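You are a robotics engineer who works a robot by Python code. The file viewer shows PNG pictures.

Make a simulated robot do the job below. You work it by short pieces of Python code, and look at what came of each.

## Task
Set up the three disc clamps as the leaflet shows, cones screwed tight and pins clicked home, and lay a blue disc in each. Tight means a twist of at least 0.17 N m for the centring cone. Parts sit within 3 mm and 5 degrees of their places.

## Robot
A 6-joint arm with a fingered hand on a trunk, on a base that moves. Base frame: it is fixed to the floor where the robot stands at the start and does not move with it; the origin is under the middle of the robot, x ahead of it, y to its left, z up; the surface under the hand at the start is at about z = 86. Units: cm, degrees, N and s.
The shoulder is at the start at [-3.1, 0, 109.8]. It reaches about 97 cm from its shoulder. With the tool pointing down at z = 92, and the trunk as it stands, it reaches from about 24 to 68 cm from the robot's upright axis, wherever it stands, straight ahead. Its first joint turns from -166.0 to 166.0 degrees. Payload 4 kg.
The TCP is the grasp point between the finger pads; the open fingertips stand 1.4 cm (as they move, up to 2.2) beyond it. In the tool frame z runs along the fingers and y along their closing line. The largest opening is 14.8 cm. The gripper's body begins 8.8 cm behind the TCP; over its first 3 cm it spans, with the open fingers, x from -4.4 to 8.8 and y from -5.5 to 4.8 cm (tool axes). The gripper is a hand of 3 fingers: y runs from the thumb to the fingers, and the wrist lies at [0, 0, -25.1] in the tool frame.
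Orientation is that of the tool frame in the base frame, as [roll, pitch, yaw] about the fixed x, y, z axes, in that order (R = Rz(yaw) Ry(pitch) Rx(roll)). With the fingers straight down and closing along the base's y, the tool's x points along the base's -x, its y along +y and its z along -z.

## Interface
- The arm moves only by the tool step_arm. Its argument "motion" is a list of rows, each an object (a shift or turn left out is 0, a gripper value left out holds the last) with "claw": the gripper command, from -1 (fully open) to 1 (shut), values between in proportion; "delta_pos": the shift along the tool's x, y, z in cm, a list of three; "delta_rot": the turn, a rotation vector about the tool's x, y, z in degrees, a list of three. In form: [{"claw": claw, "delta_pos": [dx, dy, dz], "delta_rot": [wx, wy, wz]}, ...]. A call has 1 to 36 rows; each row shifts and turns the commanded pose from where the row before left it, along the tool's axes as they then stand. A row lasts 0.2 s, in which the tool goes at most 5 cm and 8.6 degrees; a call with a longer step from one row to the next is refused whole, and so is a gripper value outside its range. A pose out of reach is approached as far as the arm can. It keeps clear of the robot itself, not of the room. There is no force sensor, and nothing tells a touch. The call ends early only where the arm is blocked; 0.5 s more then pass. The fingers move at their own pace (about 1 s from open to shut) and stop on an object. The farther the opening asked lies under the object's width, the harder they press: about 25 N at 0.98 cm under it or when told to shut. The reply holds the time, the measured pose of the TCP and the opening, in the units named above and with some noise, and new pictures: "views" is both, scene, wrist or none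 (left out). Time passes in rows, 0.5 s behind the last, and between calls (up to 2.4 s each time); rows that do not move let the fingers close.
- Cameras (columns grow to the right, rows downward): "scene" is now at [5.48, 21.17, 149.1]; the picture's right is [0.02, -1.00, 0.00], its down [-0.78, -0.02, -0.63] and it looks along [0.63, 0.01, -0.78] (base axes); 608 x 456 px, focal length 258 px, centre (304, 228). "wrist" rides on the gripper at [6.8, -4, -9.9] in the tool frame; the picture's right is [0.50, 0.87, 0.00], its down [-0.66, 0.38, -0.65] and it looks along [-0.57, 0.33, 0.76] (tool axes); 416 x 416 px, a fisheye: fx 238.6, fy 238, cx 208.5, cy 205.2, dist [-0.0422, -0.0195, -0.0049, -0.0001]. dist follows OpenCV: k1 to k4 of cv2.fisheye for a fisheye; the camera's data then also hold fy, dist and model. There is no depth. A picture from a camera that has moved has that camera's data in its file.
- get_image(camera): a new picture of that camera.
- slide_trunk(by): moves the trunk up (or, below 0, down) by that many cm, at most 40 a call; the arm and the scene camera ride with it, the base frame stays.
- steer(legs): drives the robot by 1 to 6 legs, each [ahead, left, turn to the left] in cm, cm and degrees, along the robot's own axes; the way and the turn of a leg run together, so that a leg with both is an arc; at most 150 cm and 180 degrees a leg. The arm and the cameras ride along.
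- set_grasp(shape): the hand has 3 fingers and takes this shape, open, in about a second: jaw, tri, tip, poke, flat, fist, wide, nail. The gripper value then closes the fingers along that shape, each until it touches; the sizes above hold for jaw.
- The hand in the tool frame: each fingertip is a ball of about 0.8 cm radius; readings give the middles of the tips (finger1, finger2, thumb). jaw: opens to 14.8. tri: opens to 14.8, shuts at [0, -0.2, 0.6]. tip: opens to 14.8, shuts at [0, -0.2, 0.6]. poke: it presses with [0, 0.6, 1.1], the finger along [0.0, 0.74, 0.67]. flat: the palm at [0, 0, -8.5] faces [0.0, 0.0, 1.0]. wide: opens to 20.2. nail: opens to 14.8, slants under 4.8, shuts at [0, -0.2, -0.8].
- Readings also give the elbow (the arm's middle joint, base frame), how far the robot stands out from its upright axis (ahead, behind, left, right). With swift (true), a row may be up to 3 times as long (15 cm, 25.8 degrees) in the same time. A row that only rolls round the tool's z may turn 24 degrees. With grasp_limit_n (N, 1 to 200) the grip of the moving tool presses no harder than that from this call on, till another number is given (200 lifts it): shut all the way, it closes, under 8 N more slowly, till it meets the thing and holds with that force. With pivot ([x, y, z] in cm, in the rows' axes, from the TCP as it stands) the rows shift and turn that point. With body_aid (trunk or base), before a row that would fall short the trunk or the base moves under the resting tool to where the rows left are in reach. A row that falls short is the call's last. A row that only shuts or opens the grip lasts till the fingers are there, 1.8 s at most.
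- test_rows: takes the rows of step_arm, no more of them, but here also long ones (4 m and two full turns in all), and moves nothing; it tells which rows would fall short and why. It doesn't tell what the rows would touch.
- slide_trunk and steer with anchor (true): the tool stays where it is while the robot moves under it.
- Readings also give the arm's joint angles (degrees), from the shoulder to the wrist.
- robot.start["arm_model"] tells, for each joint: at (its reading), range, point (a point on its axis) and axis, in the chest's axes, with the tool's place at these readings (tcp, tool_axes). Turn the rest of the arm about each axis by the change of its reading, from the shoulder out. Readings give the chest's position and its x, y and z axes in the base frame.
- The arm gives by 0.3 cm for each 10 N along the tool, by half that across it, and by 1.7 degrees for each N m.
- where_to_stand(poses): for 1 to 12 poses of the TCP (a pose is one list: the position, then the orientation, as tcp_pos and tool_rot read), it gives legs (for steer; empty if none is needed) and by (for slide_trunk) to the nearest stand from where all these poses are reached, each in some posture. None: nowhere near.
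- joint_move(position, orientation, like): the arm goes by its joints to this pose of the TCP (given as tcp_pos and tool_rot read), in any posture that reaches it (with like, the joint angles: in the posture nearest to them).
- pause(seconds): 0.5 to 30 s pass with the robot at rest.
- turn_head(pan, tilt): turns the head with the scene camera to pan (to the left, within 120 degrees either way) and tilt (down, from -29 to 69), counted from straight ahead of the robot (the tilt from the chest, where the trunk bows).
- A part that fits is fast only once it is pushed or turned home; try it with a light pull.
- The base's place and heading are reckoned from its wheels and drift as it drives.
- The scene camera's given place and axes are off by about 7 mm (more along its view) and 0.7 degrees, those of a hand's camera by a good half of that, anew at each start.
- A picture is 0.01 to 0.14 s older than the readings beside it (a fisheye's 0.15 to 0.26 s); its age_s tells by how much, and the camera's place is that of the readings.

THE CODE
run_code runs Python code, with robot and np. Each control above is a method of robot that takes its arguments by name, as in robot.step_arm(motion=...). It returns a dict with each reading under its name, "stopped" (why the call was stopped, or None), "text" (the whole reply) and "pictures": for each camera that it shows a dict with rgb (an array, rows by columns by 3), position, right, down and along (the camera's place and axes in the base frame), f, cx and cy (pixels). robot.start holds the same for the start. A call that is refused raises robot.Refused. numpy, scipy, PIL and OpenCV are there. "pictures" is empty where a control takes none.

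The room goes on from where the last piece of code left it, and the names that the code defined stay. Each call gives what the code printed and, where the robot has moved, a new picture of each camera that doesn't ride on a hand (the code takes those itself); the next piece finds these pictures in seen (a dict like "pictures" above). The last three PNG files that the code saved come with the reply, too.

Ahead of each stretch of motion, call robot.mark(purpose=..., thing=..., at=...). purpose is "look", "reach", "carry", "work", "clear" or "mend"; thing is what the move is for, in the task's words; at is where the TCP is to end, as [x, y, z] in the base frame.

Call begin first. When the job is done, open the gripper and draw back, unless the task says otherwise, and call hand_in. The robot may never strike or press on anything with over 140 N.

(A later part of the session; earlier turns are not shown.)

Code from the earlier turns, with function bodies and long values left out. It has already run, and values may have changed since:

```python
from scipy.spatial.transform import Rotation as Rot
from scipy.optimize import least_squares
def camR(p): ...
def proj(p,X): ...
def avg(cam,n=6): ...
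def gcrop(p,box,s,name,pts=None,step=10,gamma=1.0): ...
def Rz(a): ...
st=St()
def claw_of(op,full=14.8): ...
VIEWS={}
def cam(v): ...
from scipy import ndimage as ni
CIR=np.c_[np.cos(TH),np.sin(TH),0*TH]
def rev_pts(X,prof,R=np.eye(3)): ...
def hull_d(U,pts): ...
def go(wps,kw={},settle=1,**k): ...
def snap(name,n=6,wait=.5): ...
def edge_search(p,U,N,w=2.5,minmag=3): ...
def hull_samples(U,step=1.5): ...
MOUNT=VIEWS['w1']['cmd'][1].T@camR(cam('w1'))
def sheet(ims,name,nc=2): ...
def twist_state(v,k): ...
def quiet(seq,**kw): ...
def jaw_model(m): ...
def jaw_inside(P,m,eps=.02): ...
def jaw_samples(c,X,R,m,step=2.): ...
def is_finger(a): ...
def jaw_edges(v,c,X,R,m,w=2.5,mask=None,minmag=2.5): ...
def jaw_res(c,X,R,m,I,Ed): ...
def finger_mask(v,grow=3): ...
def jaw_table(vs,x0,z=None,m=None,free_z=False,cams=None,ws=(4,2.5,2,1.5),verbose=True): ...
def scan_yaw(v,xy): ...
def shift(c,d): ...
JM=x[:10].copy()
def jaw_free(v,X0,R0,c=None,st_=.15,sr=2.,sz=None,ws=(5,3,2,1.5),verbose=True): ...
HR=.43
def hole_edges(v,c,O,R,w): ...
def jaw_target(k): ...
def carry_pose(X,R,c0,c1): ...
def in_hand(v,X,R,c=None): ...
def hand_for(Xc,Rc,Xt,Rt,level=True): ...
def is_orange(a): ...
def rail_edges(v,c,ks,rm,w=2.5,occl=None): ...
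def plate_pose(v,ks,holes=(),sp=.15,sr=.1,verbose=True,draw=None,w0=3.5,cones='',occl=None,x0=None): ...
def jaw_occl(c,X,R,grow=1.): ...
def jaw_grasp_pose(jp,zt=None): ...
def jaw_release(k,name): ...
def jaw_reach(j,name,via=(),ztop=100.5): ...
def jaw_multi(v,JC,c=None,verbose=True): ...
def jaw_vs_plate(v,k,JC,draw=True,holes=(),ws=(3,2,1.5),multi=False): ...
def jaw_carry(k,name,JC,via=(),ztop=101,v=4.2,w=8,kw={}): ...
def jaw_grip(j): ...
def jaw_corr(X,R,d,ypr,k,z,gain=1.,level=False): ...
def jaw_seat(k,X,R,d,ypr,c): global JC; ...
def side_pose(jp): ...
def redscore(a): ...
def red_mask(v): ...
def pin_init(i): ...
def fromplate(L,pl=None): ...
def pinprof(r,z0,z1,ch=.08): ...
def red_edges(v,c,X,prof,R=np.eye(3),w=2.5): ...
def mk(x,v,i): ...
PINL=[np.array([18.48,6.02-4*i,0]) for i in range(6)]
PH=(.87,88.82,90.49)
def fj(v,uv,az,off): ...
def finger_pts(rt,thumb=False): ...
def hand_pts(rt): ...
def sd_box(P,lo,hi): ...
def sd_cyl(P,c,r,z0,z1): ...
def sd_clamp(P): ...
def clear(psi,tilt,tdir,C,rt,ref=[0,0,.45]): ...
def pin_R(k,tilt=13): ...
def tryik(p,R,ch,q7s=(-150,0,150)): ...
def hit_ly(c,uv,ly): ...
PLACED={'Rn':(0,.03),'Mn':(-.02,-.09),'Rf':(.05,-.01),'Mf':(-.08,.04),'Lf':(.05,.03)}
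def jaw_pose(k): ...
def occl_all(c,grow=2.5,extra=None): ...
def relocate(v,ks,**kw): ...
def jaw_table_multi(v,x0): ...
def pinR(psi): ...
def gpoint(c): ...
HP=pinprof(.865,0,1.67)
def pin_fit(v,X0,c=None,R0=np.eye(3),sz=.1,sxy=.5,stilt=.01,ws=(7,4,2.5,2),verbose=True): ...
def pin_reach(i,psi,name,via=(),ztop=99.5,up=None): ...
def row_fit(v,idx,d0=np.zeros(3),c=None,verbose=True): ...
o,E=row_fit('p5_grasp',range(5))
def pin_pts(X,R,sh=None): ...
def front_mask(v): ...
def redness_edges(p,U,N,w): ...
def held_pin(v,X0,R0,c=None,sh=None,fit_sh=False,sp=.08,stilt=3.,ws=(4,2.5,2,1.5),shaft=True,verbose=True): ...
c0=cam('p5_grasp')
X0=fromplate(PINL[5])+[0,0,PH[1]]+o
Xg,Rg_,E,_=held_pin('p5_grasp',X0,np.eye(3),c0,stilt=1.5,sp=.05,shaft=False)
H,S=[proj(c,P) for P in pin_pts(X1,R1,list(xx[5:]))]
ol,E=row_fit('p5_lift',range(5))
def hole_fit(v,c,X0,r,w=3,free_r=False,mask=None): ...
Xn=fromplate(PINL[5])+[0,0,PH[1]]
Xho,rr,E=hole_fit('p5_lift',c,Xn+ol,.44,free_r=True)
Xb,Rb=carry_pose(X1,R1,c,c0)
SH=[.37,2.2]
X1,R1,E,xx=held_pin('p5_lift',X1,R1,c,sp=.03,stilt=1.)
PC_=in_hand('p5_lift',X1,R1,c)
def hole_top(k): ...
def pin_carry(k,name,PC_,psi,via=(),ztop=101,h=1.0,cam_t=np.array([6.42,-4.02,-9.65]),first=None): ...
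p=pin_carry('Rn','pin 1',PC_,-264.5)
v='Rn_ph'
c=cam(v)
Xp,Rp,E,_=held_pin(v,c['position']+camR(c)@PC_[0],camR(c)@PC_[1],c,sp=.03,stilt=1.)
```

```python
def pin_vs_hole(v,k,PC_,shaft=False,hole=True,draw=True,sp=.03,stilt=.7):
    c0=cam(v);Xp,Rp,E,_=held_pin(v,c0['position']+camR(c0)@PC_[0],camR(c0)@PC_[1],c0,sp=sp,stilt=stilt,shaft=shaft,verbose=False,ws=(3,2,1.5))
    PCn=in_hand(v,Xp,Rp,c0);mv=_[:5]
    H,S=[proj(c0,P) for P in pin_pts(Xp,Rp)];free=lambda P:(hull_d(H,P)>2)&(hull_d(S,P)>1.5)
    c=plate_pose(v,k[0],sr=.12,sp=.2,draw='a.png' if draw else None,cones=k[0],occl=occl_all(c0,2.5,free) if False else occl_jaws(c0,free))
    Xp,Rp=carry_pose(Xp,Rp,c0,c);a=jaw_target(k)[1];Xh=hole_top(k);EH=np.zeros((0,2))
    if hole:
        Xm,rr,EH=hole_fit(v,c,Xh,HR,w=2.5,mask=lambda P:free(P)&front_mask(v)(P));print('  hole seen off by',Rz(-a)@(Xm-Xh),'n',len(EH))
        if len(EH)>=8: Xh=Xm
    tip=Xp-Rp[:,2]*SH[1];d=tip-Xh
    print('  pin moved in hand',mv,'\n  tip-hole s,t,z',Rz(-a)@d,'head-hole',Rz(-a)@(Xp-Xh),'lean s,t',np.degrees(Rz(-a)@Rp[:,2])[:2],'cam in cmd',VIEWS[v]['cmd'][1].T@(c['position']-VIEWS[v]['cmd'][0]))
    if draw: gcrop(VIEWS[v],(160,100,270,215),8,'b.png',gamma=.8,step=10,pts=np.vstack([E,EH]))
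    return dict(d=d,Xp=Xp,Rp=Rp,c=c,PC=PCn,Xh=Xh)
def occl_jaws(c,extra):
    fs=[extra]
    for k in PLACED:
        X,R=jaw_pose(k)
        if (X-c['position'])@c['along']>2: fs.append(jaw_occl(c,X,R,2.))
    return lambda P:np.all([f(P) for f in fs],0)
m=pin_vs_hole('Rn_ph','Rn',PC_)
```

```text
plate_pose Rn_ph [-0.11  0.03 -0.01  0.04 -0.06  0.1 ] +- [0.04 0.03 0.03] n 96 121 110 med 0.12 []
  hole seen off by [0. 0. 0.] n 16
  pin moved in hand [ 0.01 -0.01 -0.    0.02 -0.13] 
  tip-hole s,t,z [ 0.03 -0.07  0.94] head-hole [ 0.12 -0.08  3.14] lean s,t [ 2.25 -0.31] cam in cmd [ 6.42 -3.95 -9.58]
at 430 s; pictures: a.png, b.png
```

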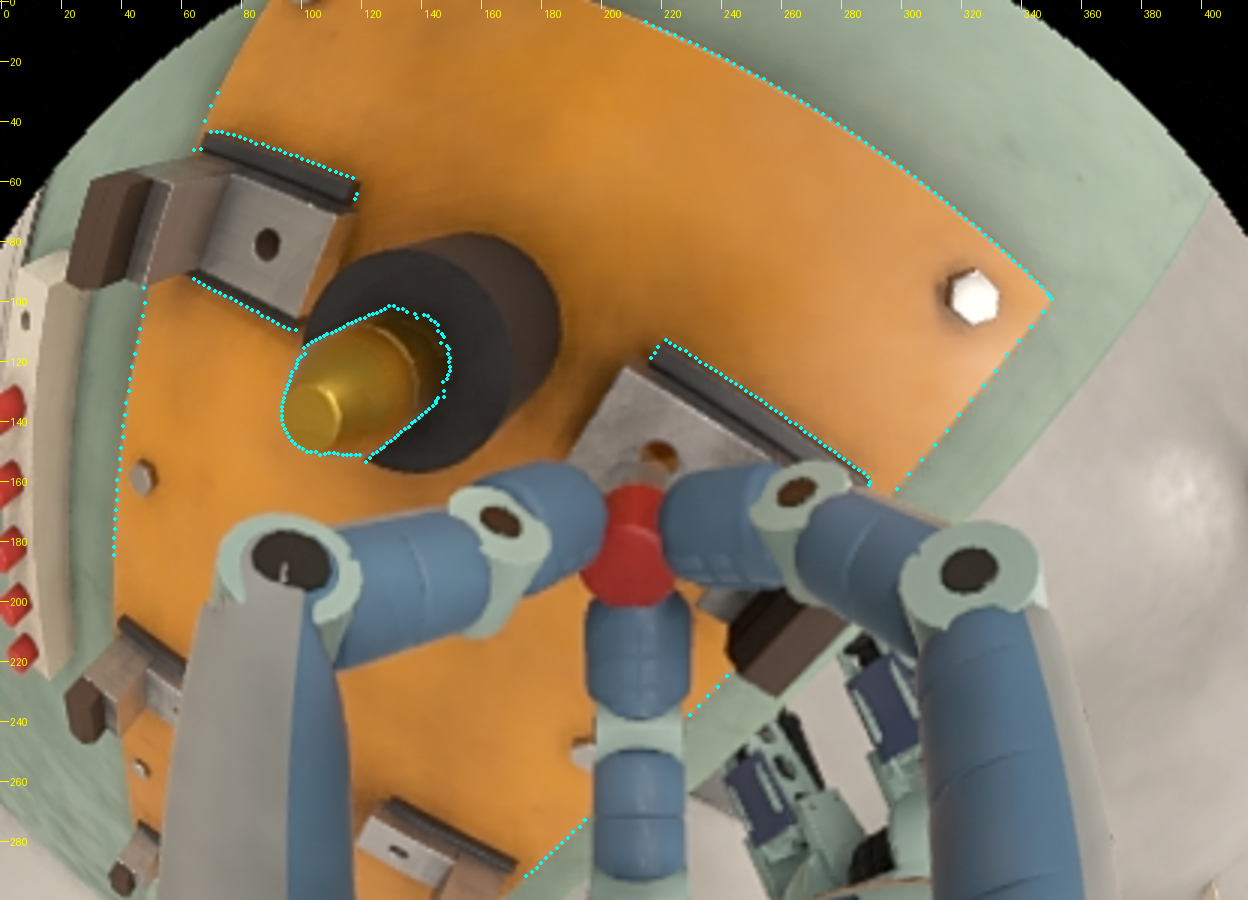

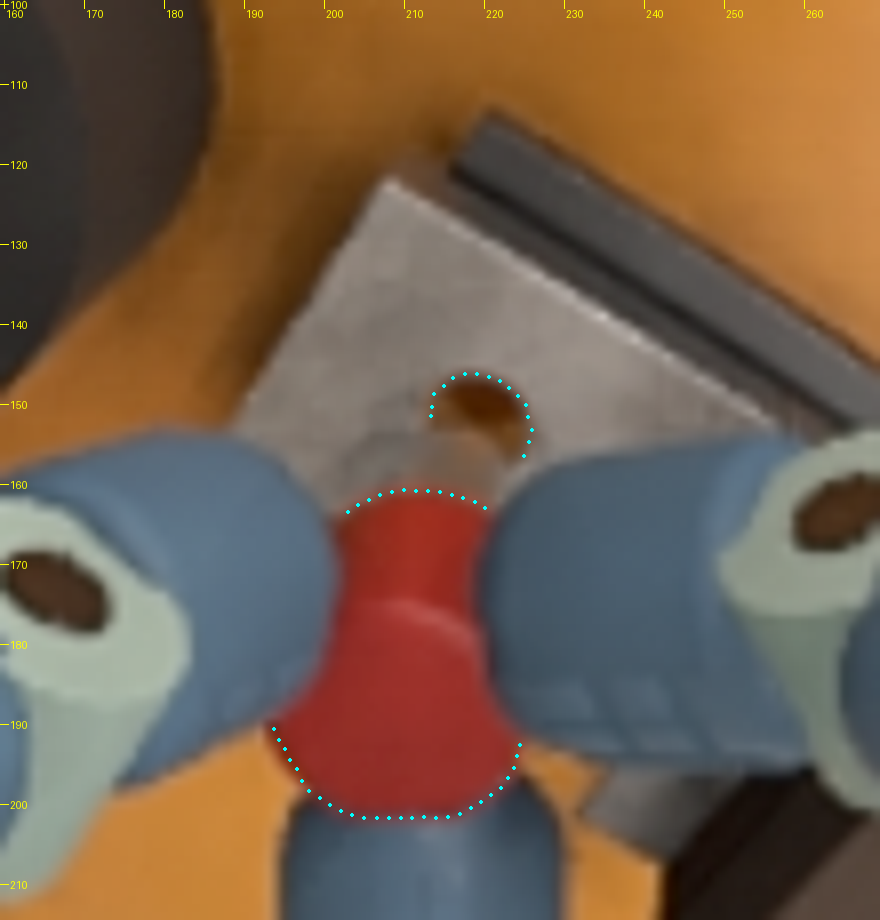

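```python
def pin_corr(m,z,right=0.,gain=1.):
    tip=m['Xp']-m['Rp'][:,2]*SH[1];ax=np.cross(m['Rp'][:,2],[0,0,1]);Q=Rot.from_rotvec(ax*right).as_matrix()
    tn=tip+np.r_[-m['d'][:2]*gain,z-m['d'][2]]
    return tn+Q@(st.p-tip),Q@st.R
p1,R1=pin_corr(m,.2,right=.4)
quiet([(p1+[0,0,.3],R1,st.claw),(p1,R1,st.claw)])
snap('Rn_pl');m=pin_vs_hole('Rn_pl','Rn',m['PC'],hole=False)
```

```text
plate_pose Rn_pl [-0.04  0.05 -0.04 -0.01 -0.07  0.02] +- [0.04 0.03 0.02] n 93 119 116 med 0.14 []
  pin moved in hand [ 0.    0.    0.   -0.02 -0.18] 
  tip-hole s,t,z [0.   0.01 0.19] head-hole [ 0.07 -0.01  2.39] lean s,t [ 1.65 -0.37] cam in cmd [ 6.39 -3.91 -9.59]
at 431 s; pictures: scene, a.png, b.png
```

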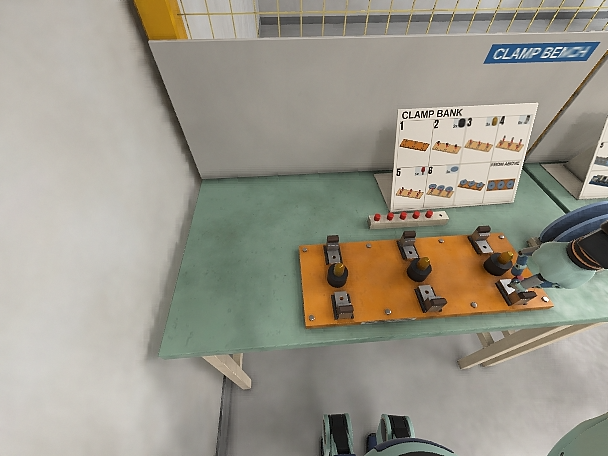

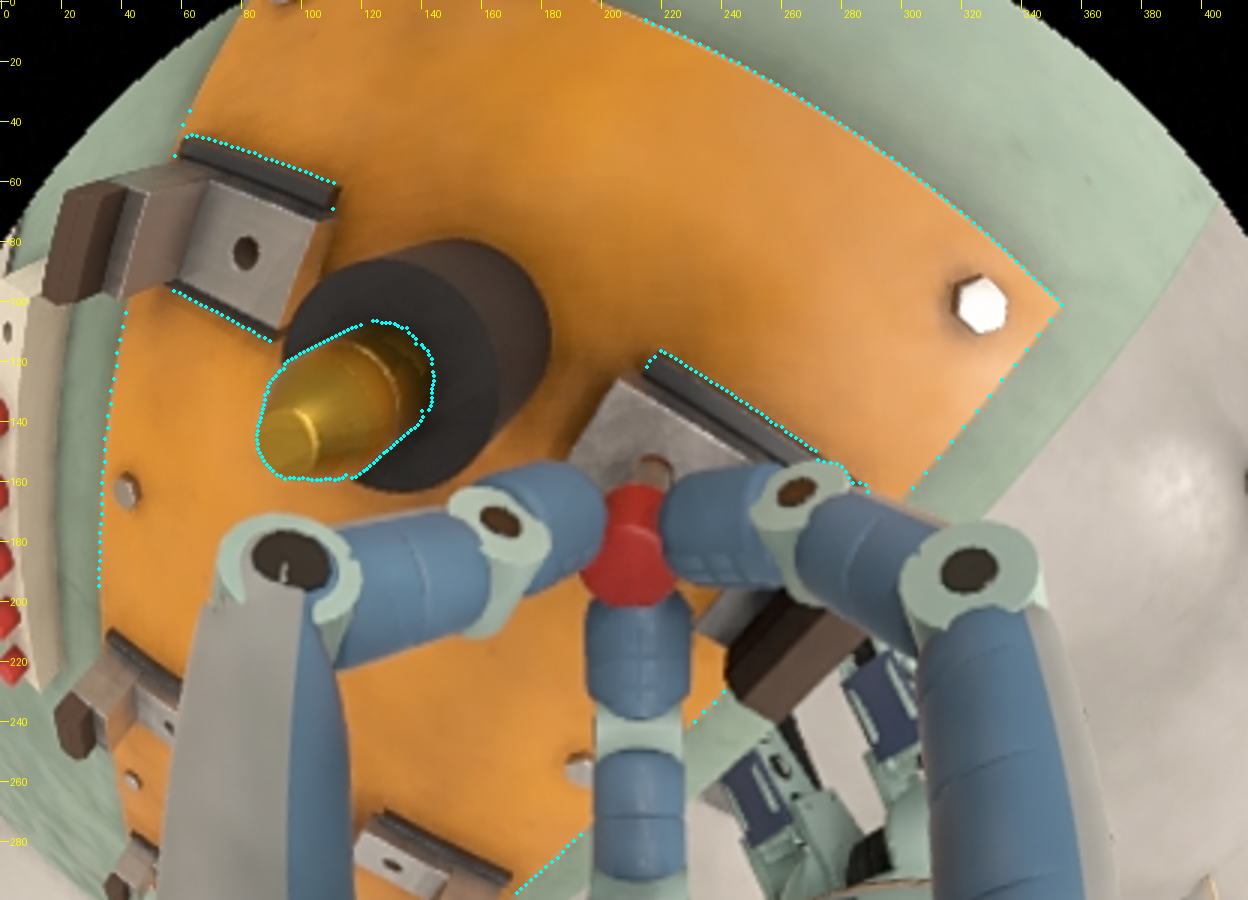

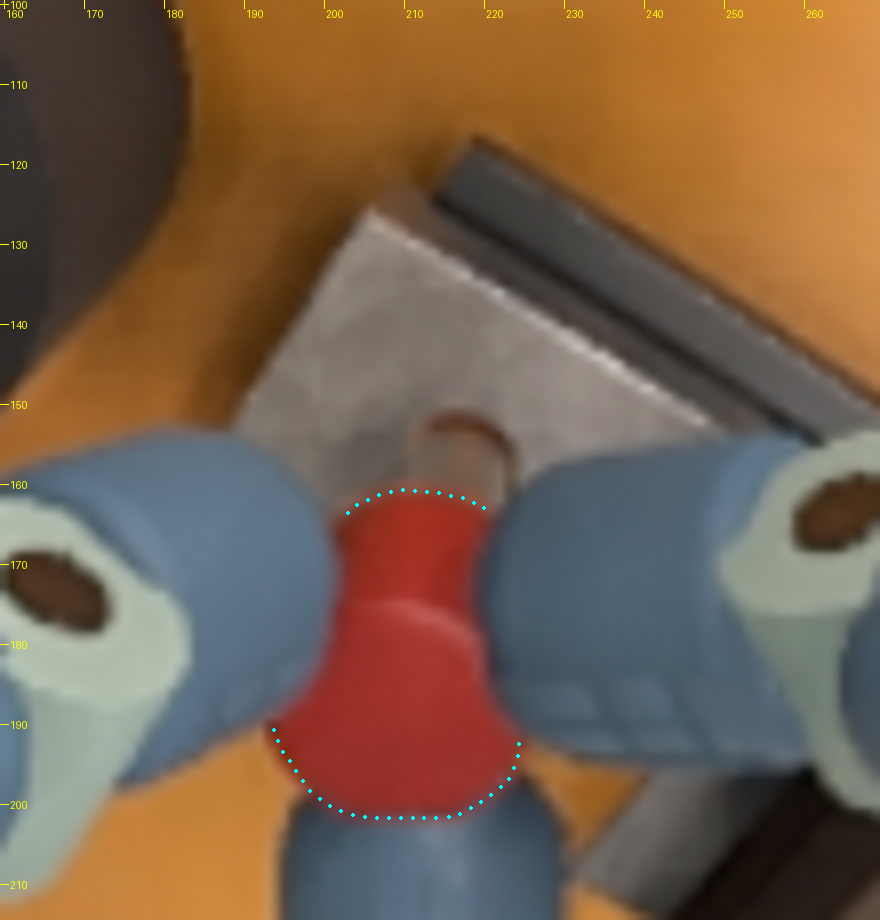

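```python
robot.mark(purpose='work',thing='pin 1',at=list(st.p-[0,0,2.4]))
ax=m['Rp'][:,2]*[.7,.7,1]
p0=st.p.copy();quiet([(p0-ax*z,st.R,st.claw) for z in (.25,.55,.9)])
snap('Rn_p1');m=pin_vs_hole('Rn_p1','Rn',m['PC'],hole=False,sp=.08,stilt=2)
if m['d'][2]<-.5:
    quiet([(p0-ax*z,st.R,st.claw) for z in (1.25,1.55,1.85)])
    snap('Rn_p2');m=pin_vs_hole('Rn_p2','Rn',m['PC'],hole=False,sp=.08,stilt=2)
print(st.r['fingertips'],st.r['tcp_pos'],st.p)
```

```text
plate_pose Rn_p1 [-0.11  0.06  0.03 -0.01 -0.03  0.03] +- [0.03 0.03 0.02] n 85 115 117 med 0.11 []
  pin moved in hand [ 0.    0.02 -0.    0.59 -0.88] 
  tip-hole s,t,z [-0.09 -0.05 -0.66] head-hole [ 0.01 -0.04  1.54] lean s,t [2.53 0.22] cam in cmd [ 6.39 -3.96 -9.62]
plate_pose Rn_p2 [-0.02  0.06  0.   -0.01 -0.04  0.02] +- [0.03 0.02 0.02] n 80 116 125 med 0.13 []
  pin moved in hand [ 0.    0.01  0.02 -0.35  0.01] 
  tip-hole s,t,z [-0.09 -0.04 -1.46] head-hole [ 0.   -0.05  0.74] lean s,t [ 2.5  -0.15] cam in cmd [ 6.38 -3.97 -9.76]
[[1.16, 0.58, 0.23], [-1.12, 0.57, 0.2], [-0.03, -1.5, 0.33]] [30.86, 3.76, 91.6] [30.72  3.72 91.64]
at 434 s; pictures: scene, a.png, b.png
```

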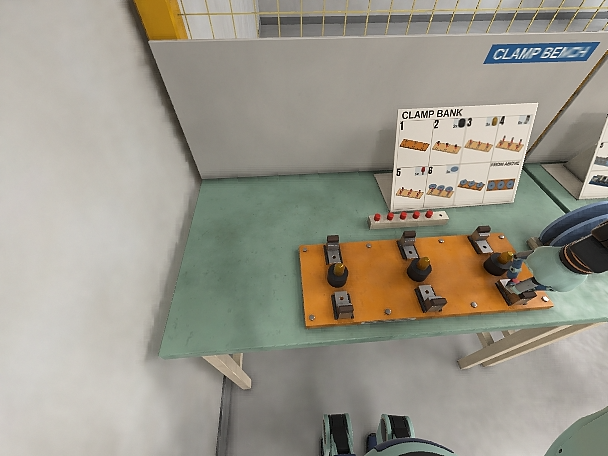

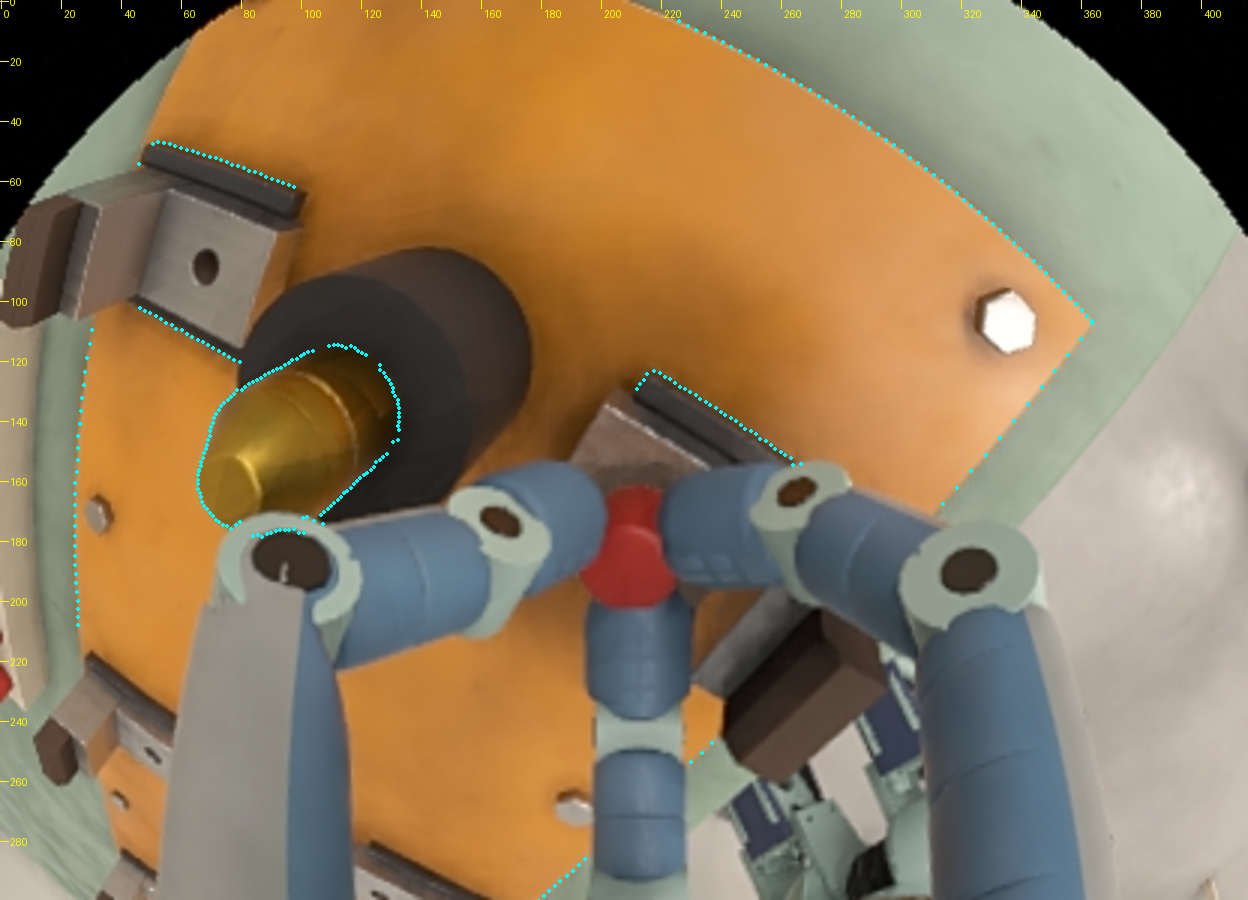

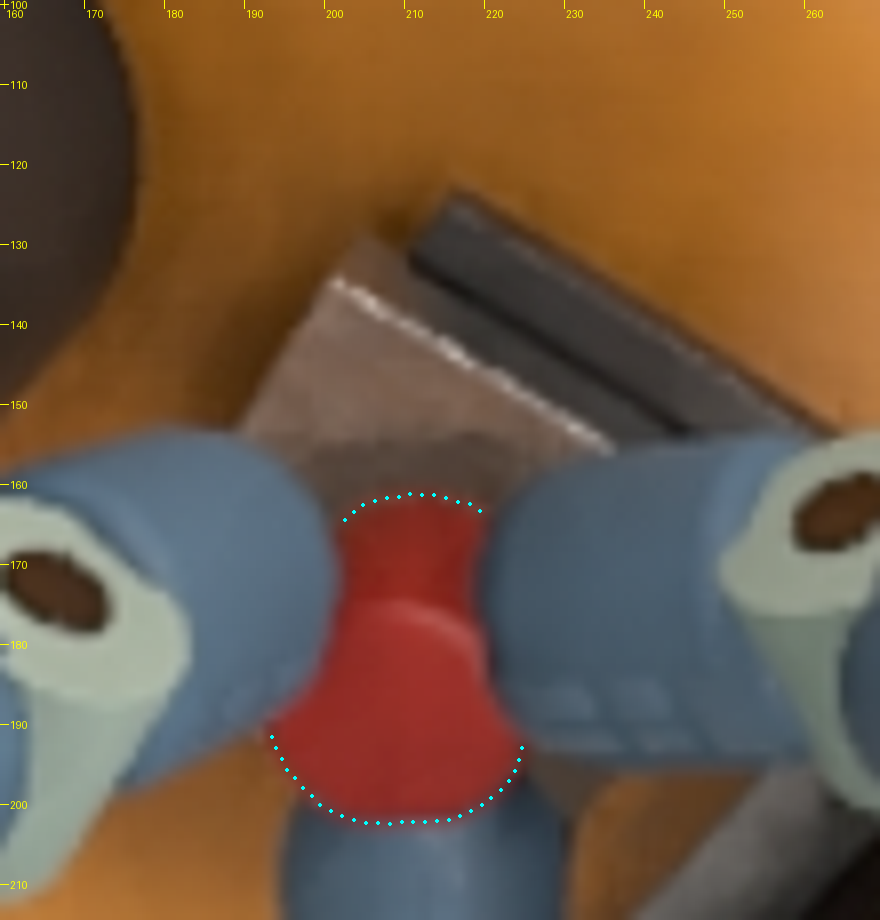

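```python
def pin_step(dz,v,k,m,dxy=(0,0),draw=False):
    n=max(1,int(np.ceil(abs(dz)/.3)));p0=st.p.copy();quiet([(p0+np.r_[dxy,dz]*(i+1)/n,st.R,st.claw) for i in range(n)])
    snap(v);m=pin_vs_hole(v,k,m['PC'],hole=False,sp=.1,stilt=1.5,draw=draw);print('   cmd z %.2f tcp'%st.p[2],st.r['tcp_pos'],st.r['fingertips']);return m
m=pin_step(-.45,'Rn_p3','Rn',m)
m=pin_step(-.4,'Rn_p4','Rn',m,draw=True)
```

```text
plate_pose Rn_p3 [-0.11  0.09 -0.04 -0.02 -0.06  0.05] +- [0.03 0.02 0.02] n 81 114 127 med 0.13 []
  pin moved in hand [ 0.02 -0.01  0.04 -0.24 -0.2 ] 
  tip-hole s,t,z [-0.09 -0.03 -1.64] head-hole [ 0.02 -0.05  0.56] lean s,t [ 2.79 -0.49] cam in cmd [  6.36  -3.96 -10.01]
   cmd z 91.19 tcp [30.89, 3.75, 91.33] [[1.16, 0.58, 0.23], [-1.12, 0.57, 0.2], [-0.03, -1.5, 0.33]]
plate_pose Rn_p4 [-0.1  -0.   -0.11 -0.03 -0.04 -0.03] +- [0.03 0.02 0.02] n 74 115 124 med 0.12 []
  pin moved in hand [-0.    0.01 -0.01  0.24 -0.08] 
  tip-hole s,t,z [-0.1  -0.05 -2.16] head-hole [ 0.01 -0.06  0.03] lean s,t [ 2.89 -0.29] cam in cmd [ 6.35 -3.94 -9.9 ]
   cmd z 90.79 tcp [30.78, 3.75, 90.83] [[1.16, 0.58, 0.23], [-1.12, 0.57, 0.2], [-0.03, -1.5, 0.33]]
at 437 s; pictures: scene, a.png, b.png
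```

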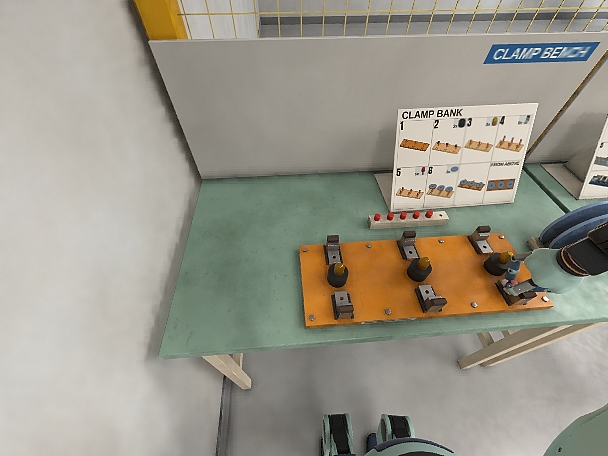

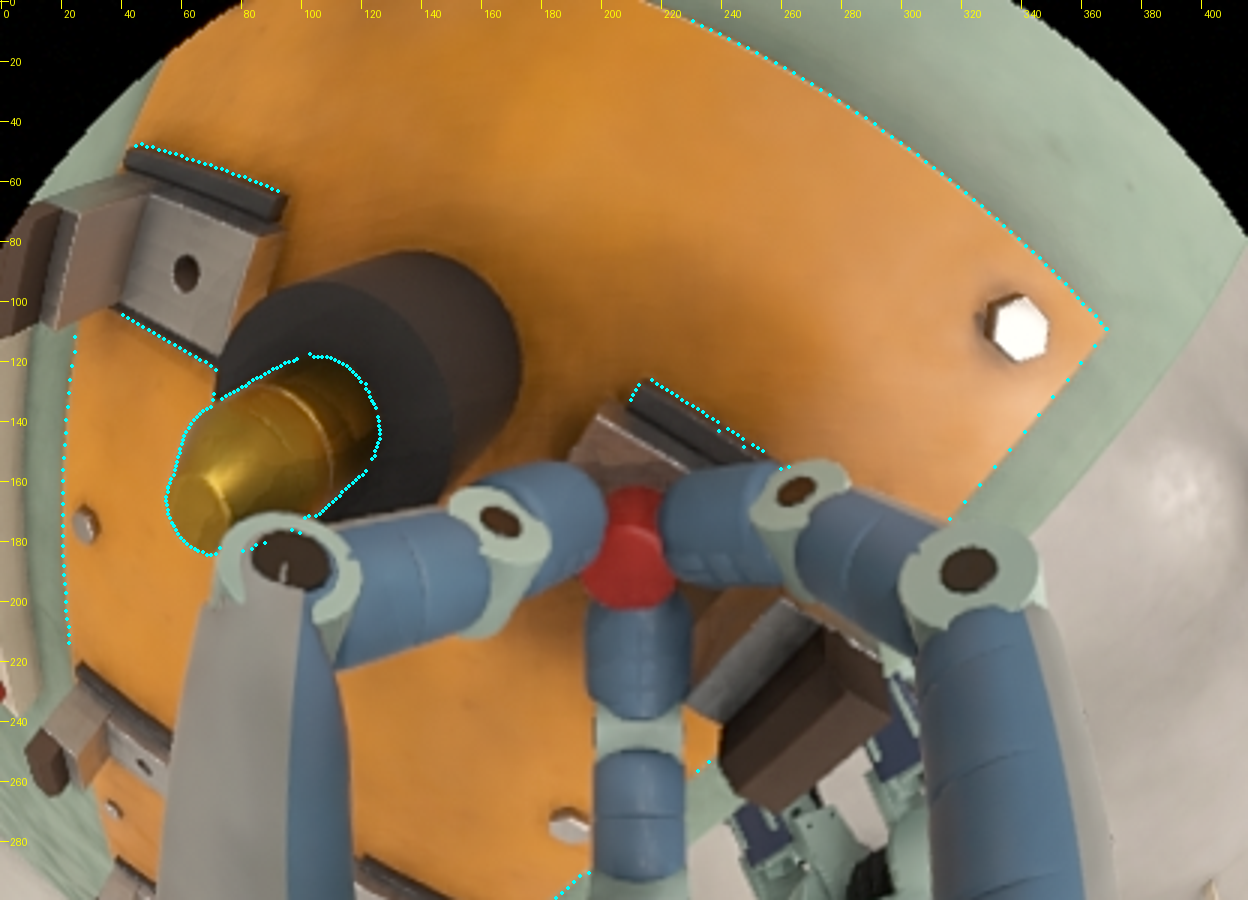

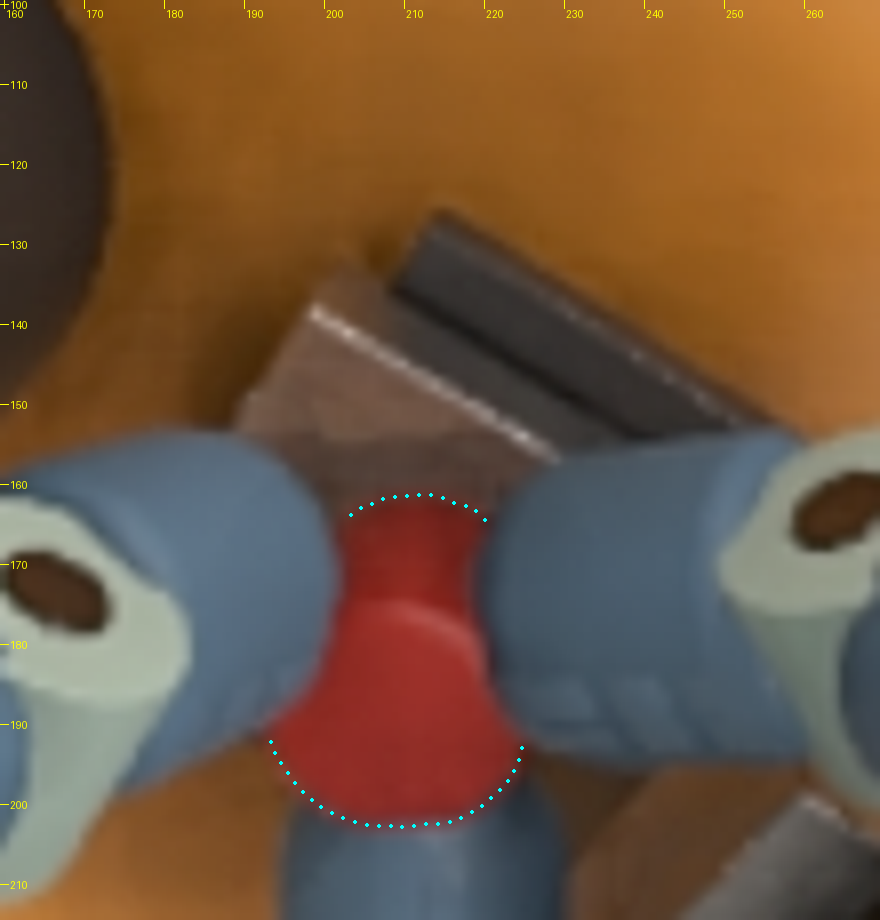

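```python
m=pin_step(-.3,'Rn_p5','Rn',m)
m=pin_step(.85,'Rn_p6','Rn',m,draw=True)
```

```text
plate_pose Rn_p5 [-0.1   0.03 -0.01  0.01 -0.13  0.09] +- [0.03 0.02 0.02] n 75 115 124 med 0.11 []
  pin moved in hand [ 0.   -0.01  0.02 -0.34  0.27] 
  tip-hole s,t,z [-0.09 -0.05 -2.28] head-hole [ 0.01 -0.07 -0.09] lean s,t [ 2.64 -0.63] cam in cmd [  6.33  -3.97 -10.06]
   cmd z 90.49 tcp [30.82, 3.74, 90.67] [[1.16, 0.58, 0.23], [-1.12, 0.57, 0.2], [-0.03, -1.5, 0.33]]
plate_pose Rn_p6 [-0.08  0.14 -0.12  0.01 -0.22  0.02] +- [0.03 0.02 0.02] n 76 113 129 med 0.14 []
  pin moved in hand [-0.02 -0.02 -0.12  0.23  0.17] 
  tip-hole s,t,z [-0.06 -0.07 -2.27] head-hole [ 0.03 -0.07 -0.07] lean s,t [ 2.25 -0.16] cam in cmd [ 6.36 -3.88 -9.32]
   cmd z 91.34 tcp [30.86, 3.79, 90.78] [[1.16, 0.58, 0.23], [-1.09, 0.7, 0.18], [-0.03, -1.5, 0.33]]
at 439 s; pictures: scene, a.png, b.png
```

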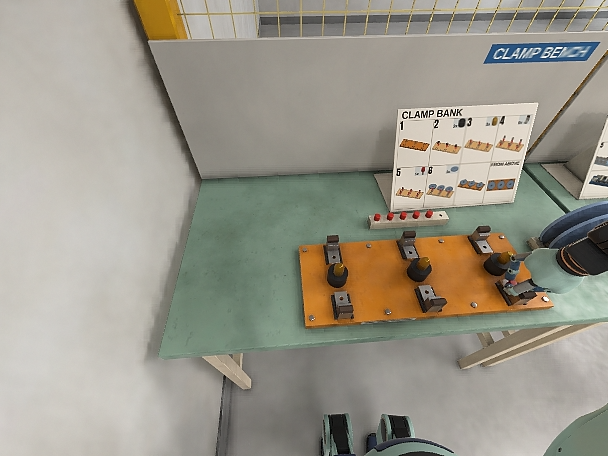

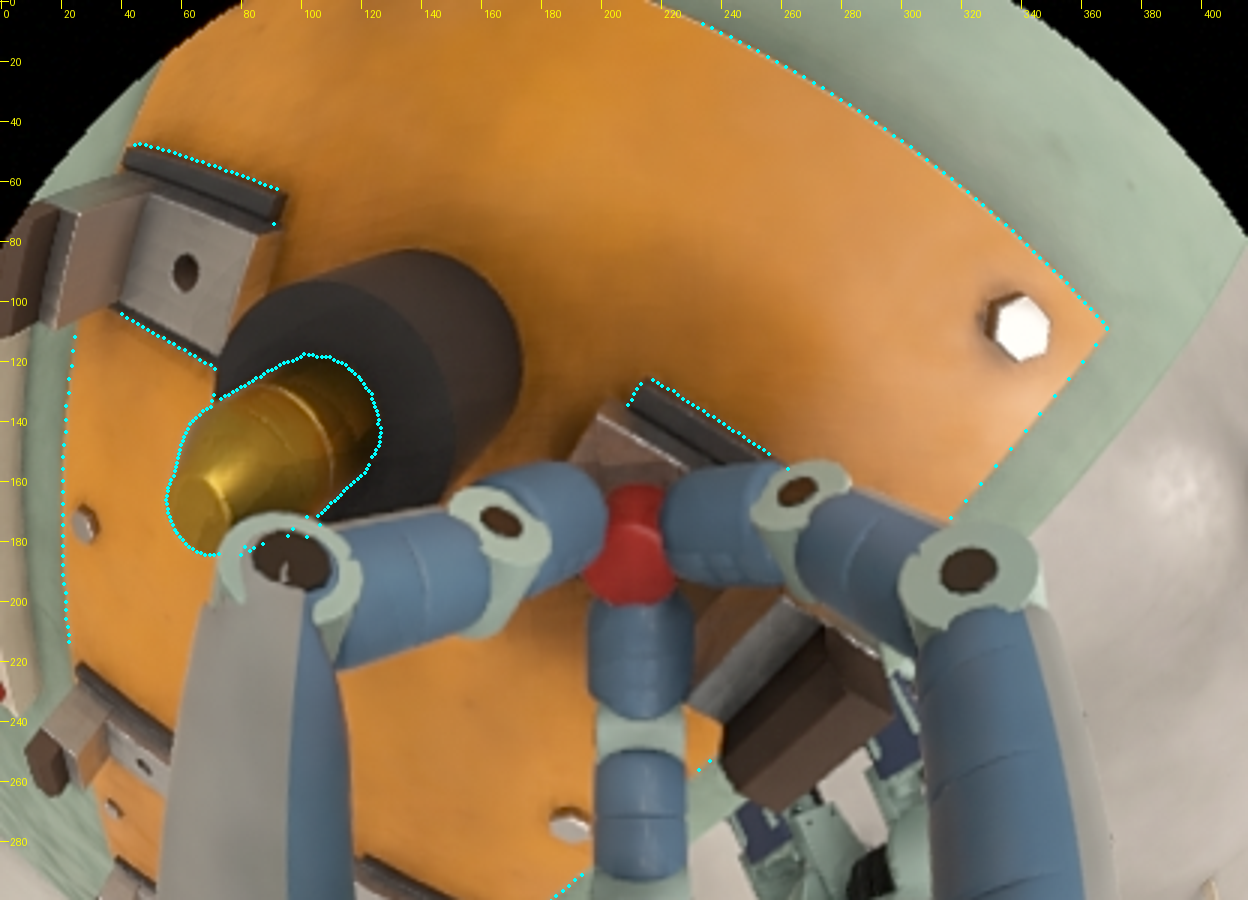

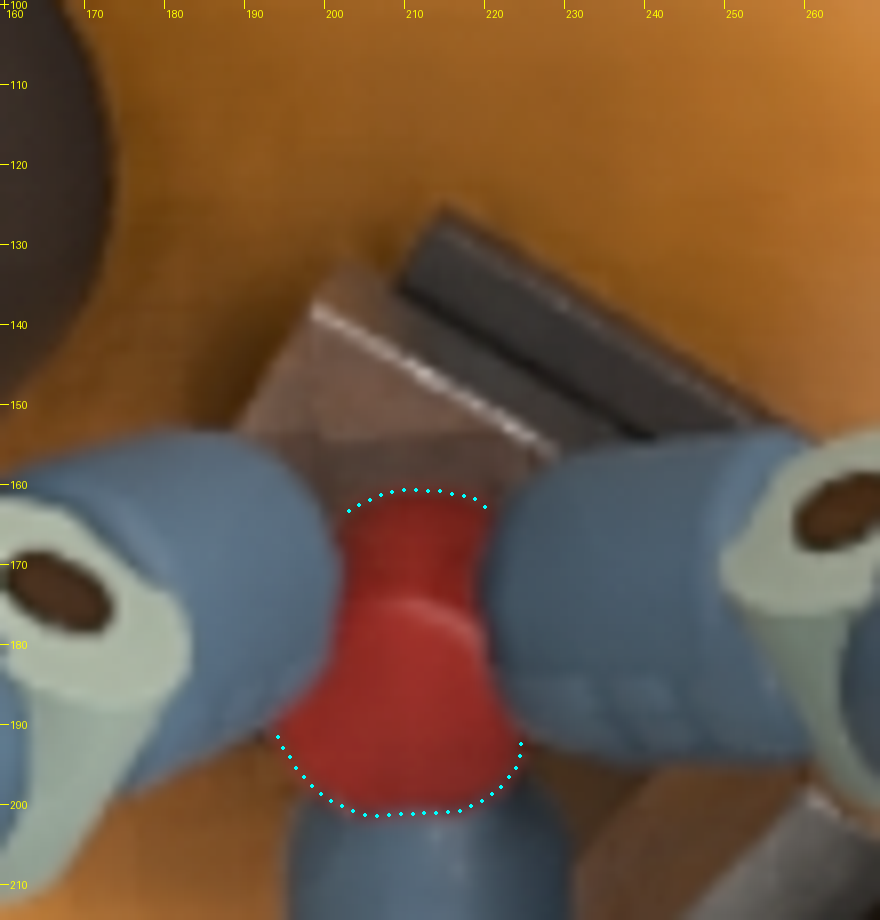

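```python
PC0=PC_
def pin_release(k,name):
    a=jaw_target(k)[1];robot.mark(purpose='clear',thing=name,at=[st.p[0],st.p[1],99])
    p1=st.p+Rz(a)@[.08,0,0];quiet([(p1,st.R,claw_of(1.7)),(p1,st.R,claw_of(2.35))])
    return [(p1+[0,0,3.2],None,None),(np.r_[p1[:2],99.5]+Rz(a)@[.3,0,0],None,None)]
def pin_reach(i,psi,name,up,via=(),ztop=99.5):
    X=fromplate(PINL[i])+[0,0,PH[1]];R=pinR(psi);pg=X+[0,0,1.08+.3]-R@[0,0,.6]
    robot.mark(purpose='reach',thing=name,at=list(pg))
    go(list(up)+list(via)+[(np.r_[pg[:2],ztop-.5],R,claw_of(3.1)),(pg+[0,0,2.1],R,claw_of(3.1))],blend=3.5,v=4.3,w=8.2,settle=0,vend=.4)
    v='p%d_pre'%i;p=snap(v);c=cam(v);o,E=row_fit(v,range(i+1));Xh,Rh,E1=pin_fit(v,X+o,c,sz=.02)
    d=Xh+[0,0,1.08]-gpoint(c);print('to go',d)
    gcrop(p,(60,70,300,290),4,'b.png',gamma=.8,step=20,pts=np.vstack([E,E1]));return Xh,d
up=pin_release('Rn','pin 1')
p=snap('Rn_prel',wait=0);gcrop(p,(120,80,300,260),5,'a.png',gamma=.8,step=20)
Xh,d=pin_reach(4,-250,'pin 2',up)
```

```text
rows 13 maxerr 0.00 qmin [ 17.45  14.22   0.    76.9   12.61  34.54 112.6 ] qmax [ 42.74  36.7    0.   113.58  25.48  52.73 135.74] qend [ 17.45  36.7    0.    78.64  13.44  47.31 134.63]
t 442.7 tcp [54.06, 17.19, 92.58] err [ 0.09  0.05 -0.31] roterr [-0.13  0.06 -0.  ] open 2.97 q [17.4, 36.9, 0.0, 78.9, 13.4, 46.8, 134.6] stopped None
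p4_pre row offset [ 0.15 -0.03  0.05  0.  ] pins 5 med 0.14
p4_pre head [54.24 17.15 88.88] moved [ 0.   -0.    0.01 -0.   -0.  ] n 69 med 0.14
to go [ 0.   -0.04 -2.13]
at 443 s; pictures: scene, a.png, b.png
```

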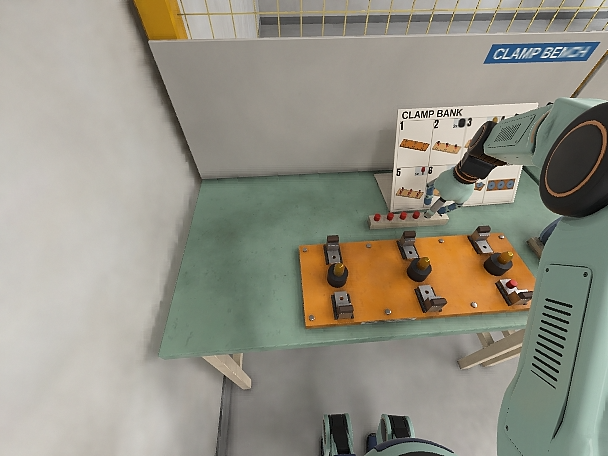

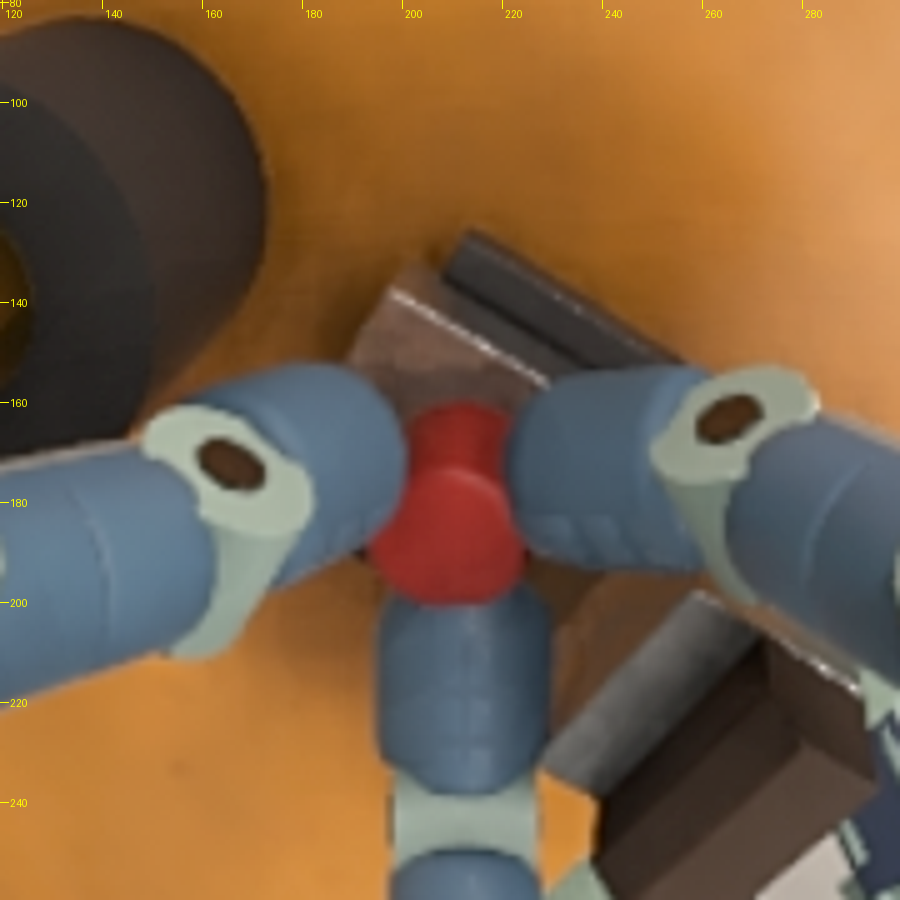

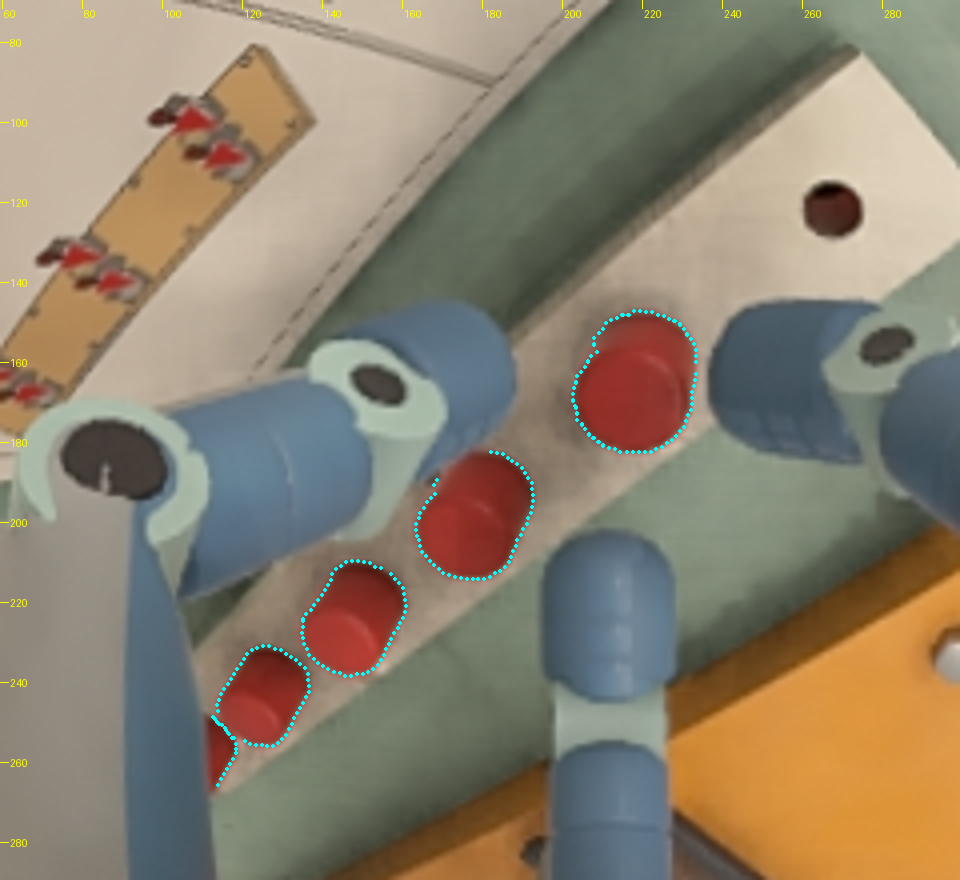

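```python
print(VIEWS['Rn_prel']['tips'],VIEWS['Rn_prel']['tcp'],VIEWS['Rn_prel']['cmd'][0])
S=avg('scene',8);gcrop(S,(480,250,560,330),12,'c.png',step=10)
gcrop(VIEWS['p4_pre'],(0,0,416,416),3,'a.png',step=20,pts=proj(cam('p4_pre'),hole_top('Rn')))
```

```text
[[ 1.13  0.69  0.46]
 [-1.29  0.79  0.39]
 [ 0.1  -1.58  0.43]] [30.94  3.69 90.97] [30.64  3.72 91.34]
at 443 s; pictures: c.png, a.png
```

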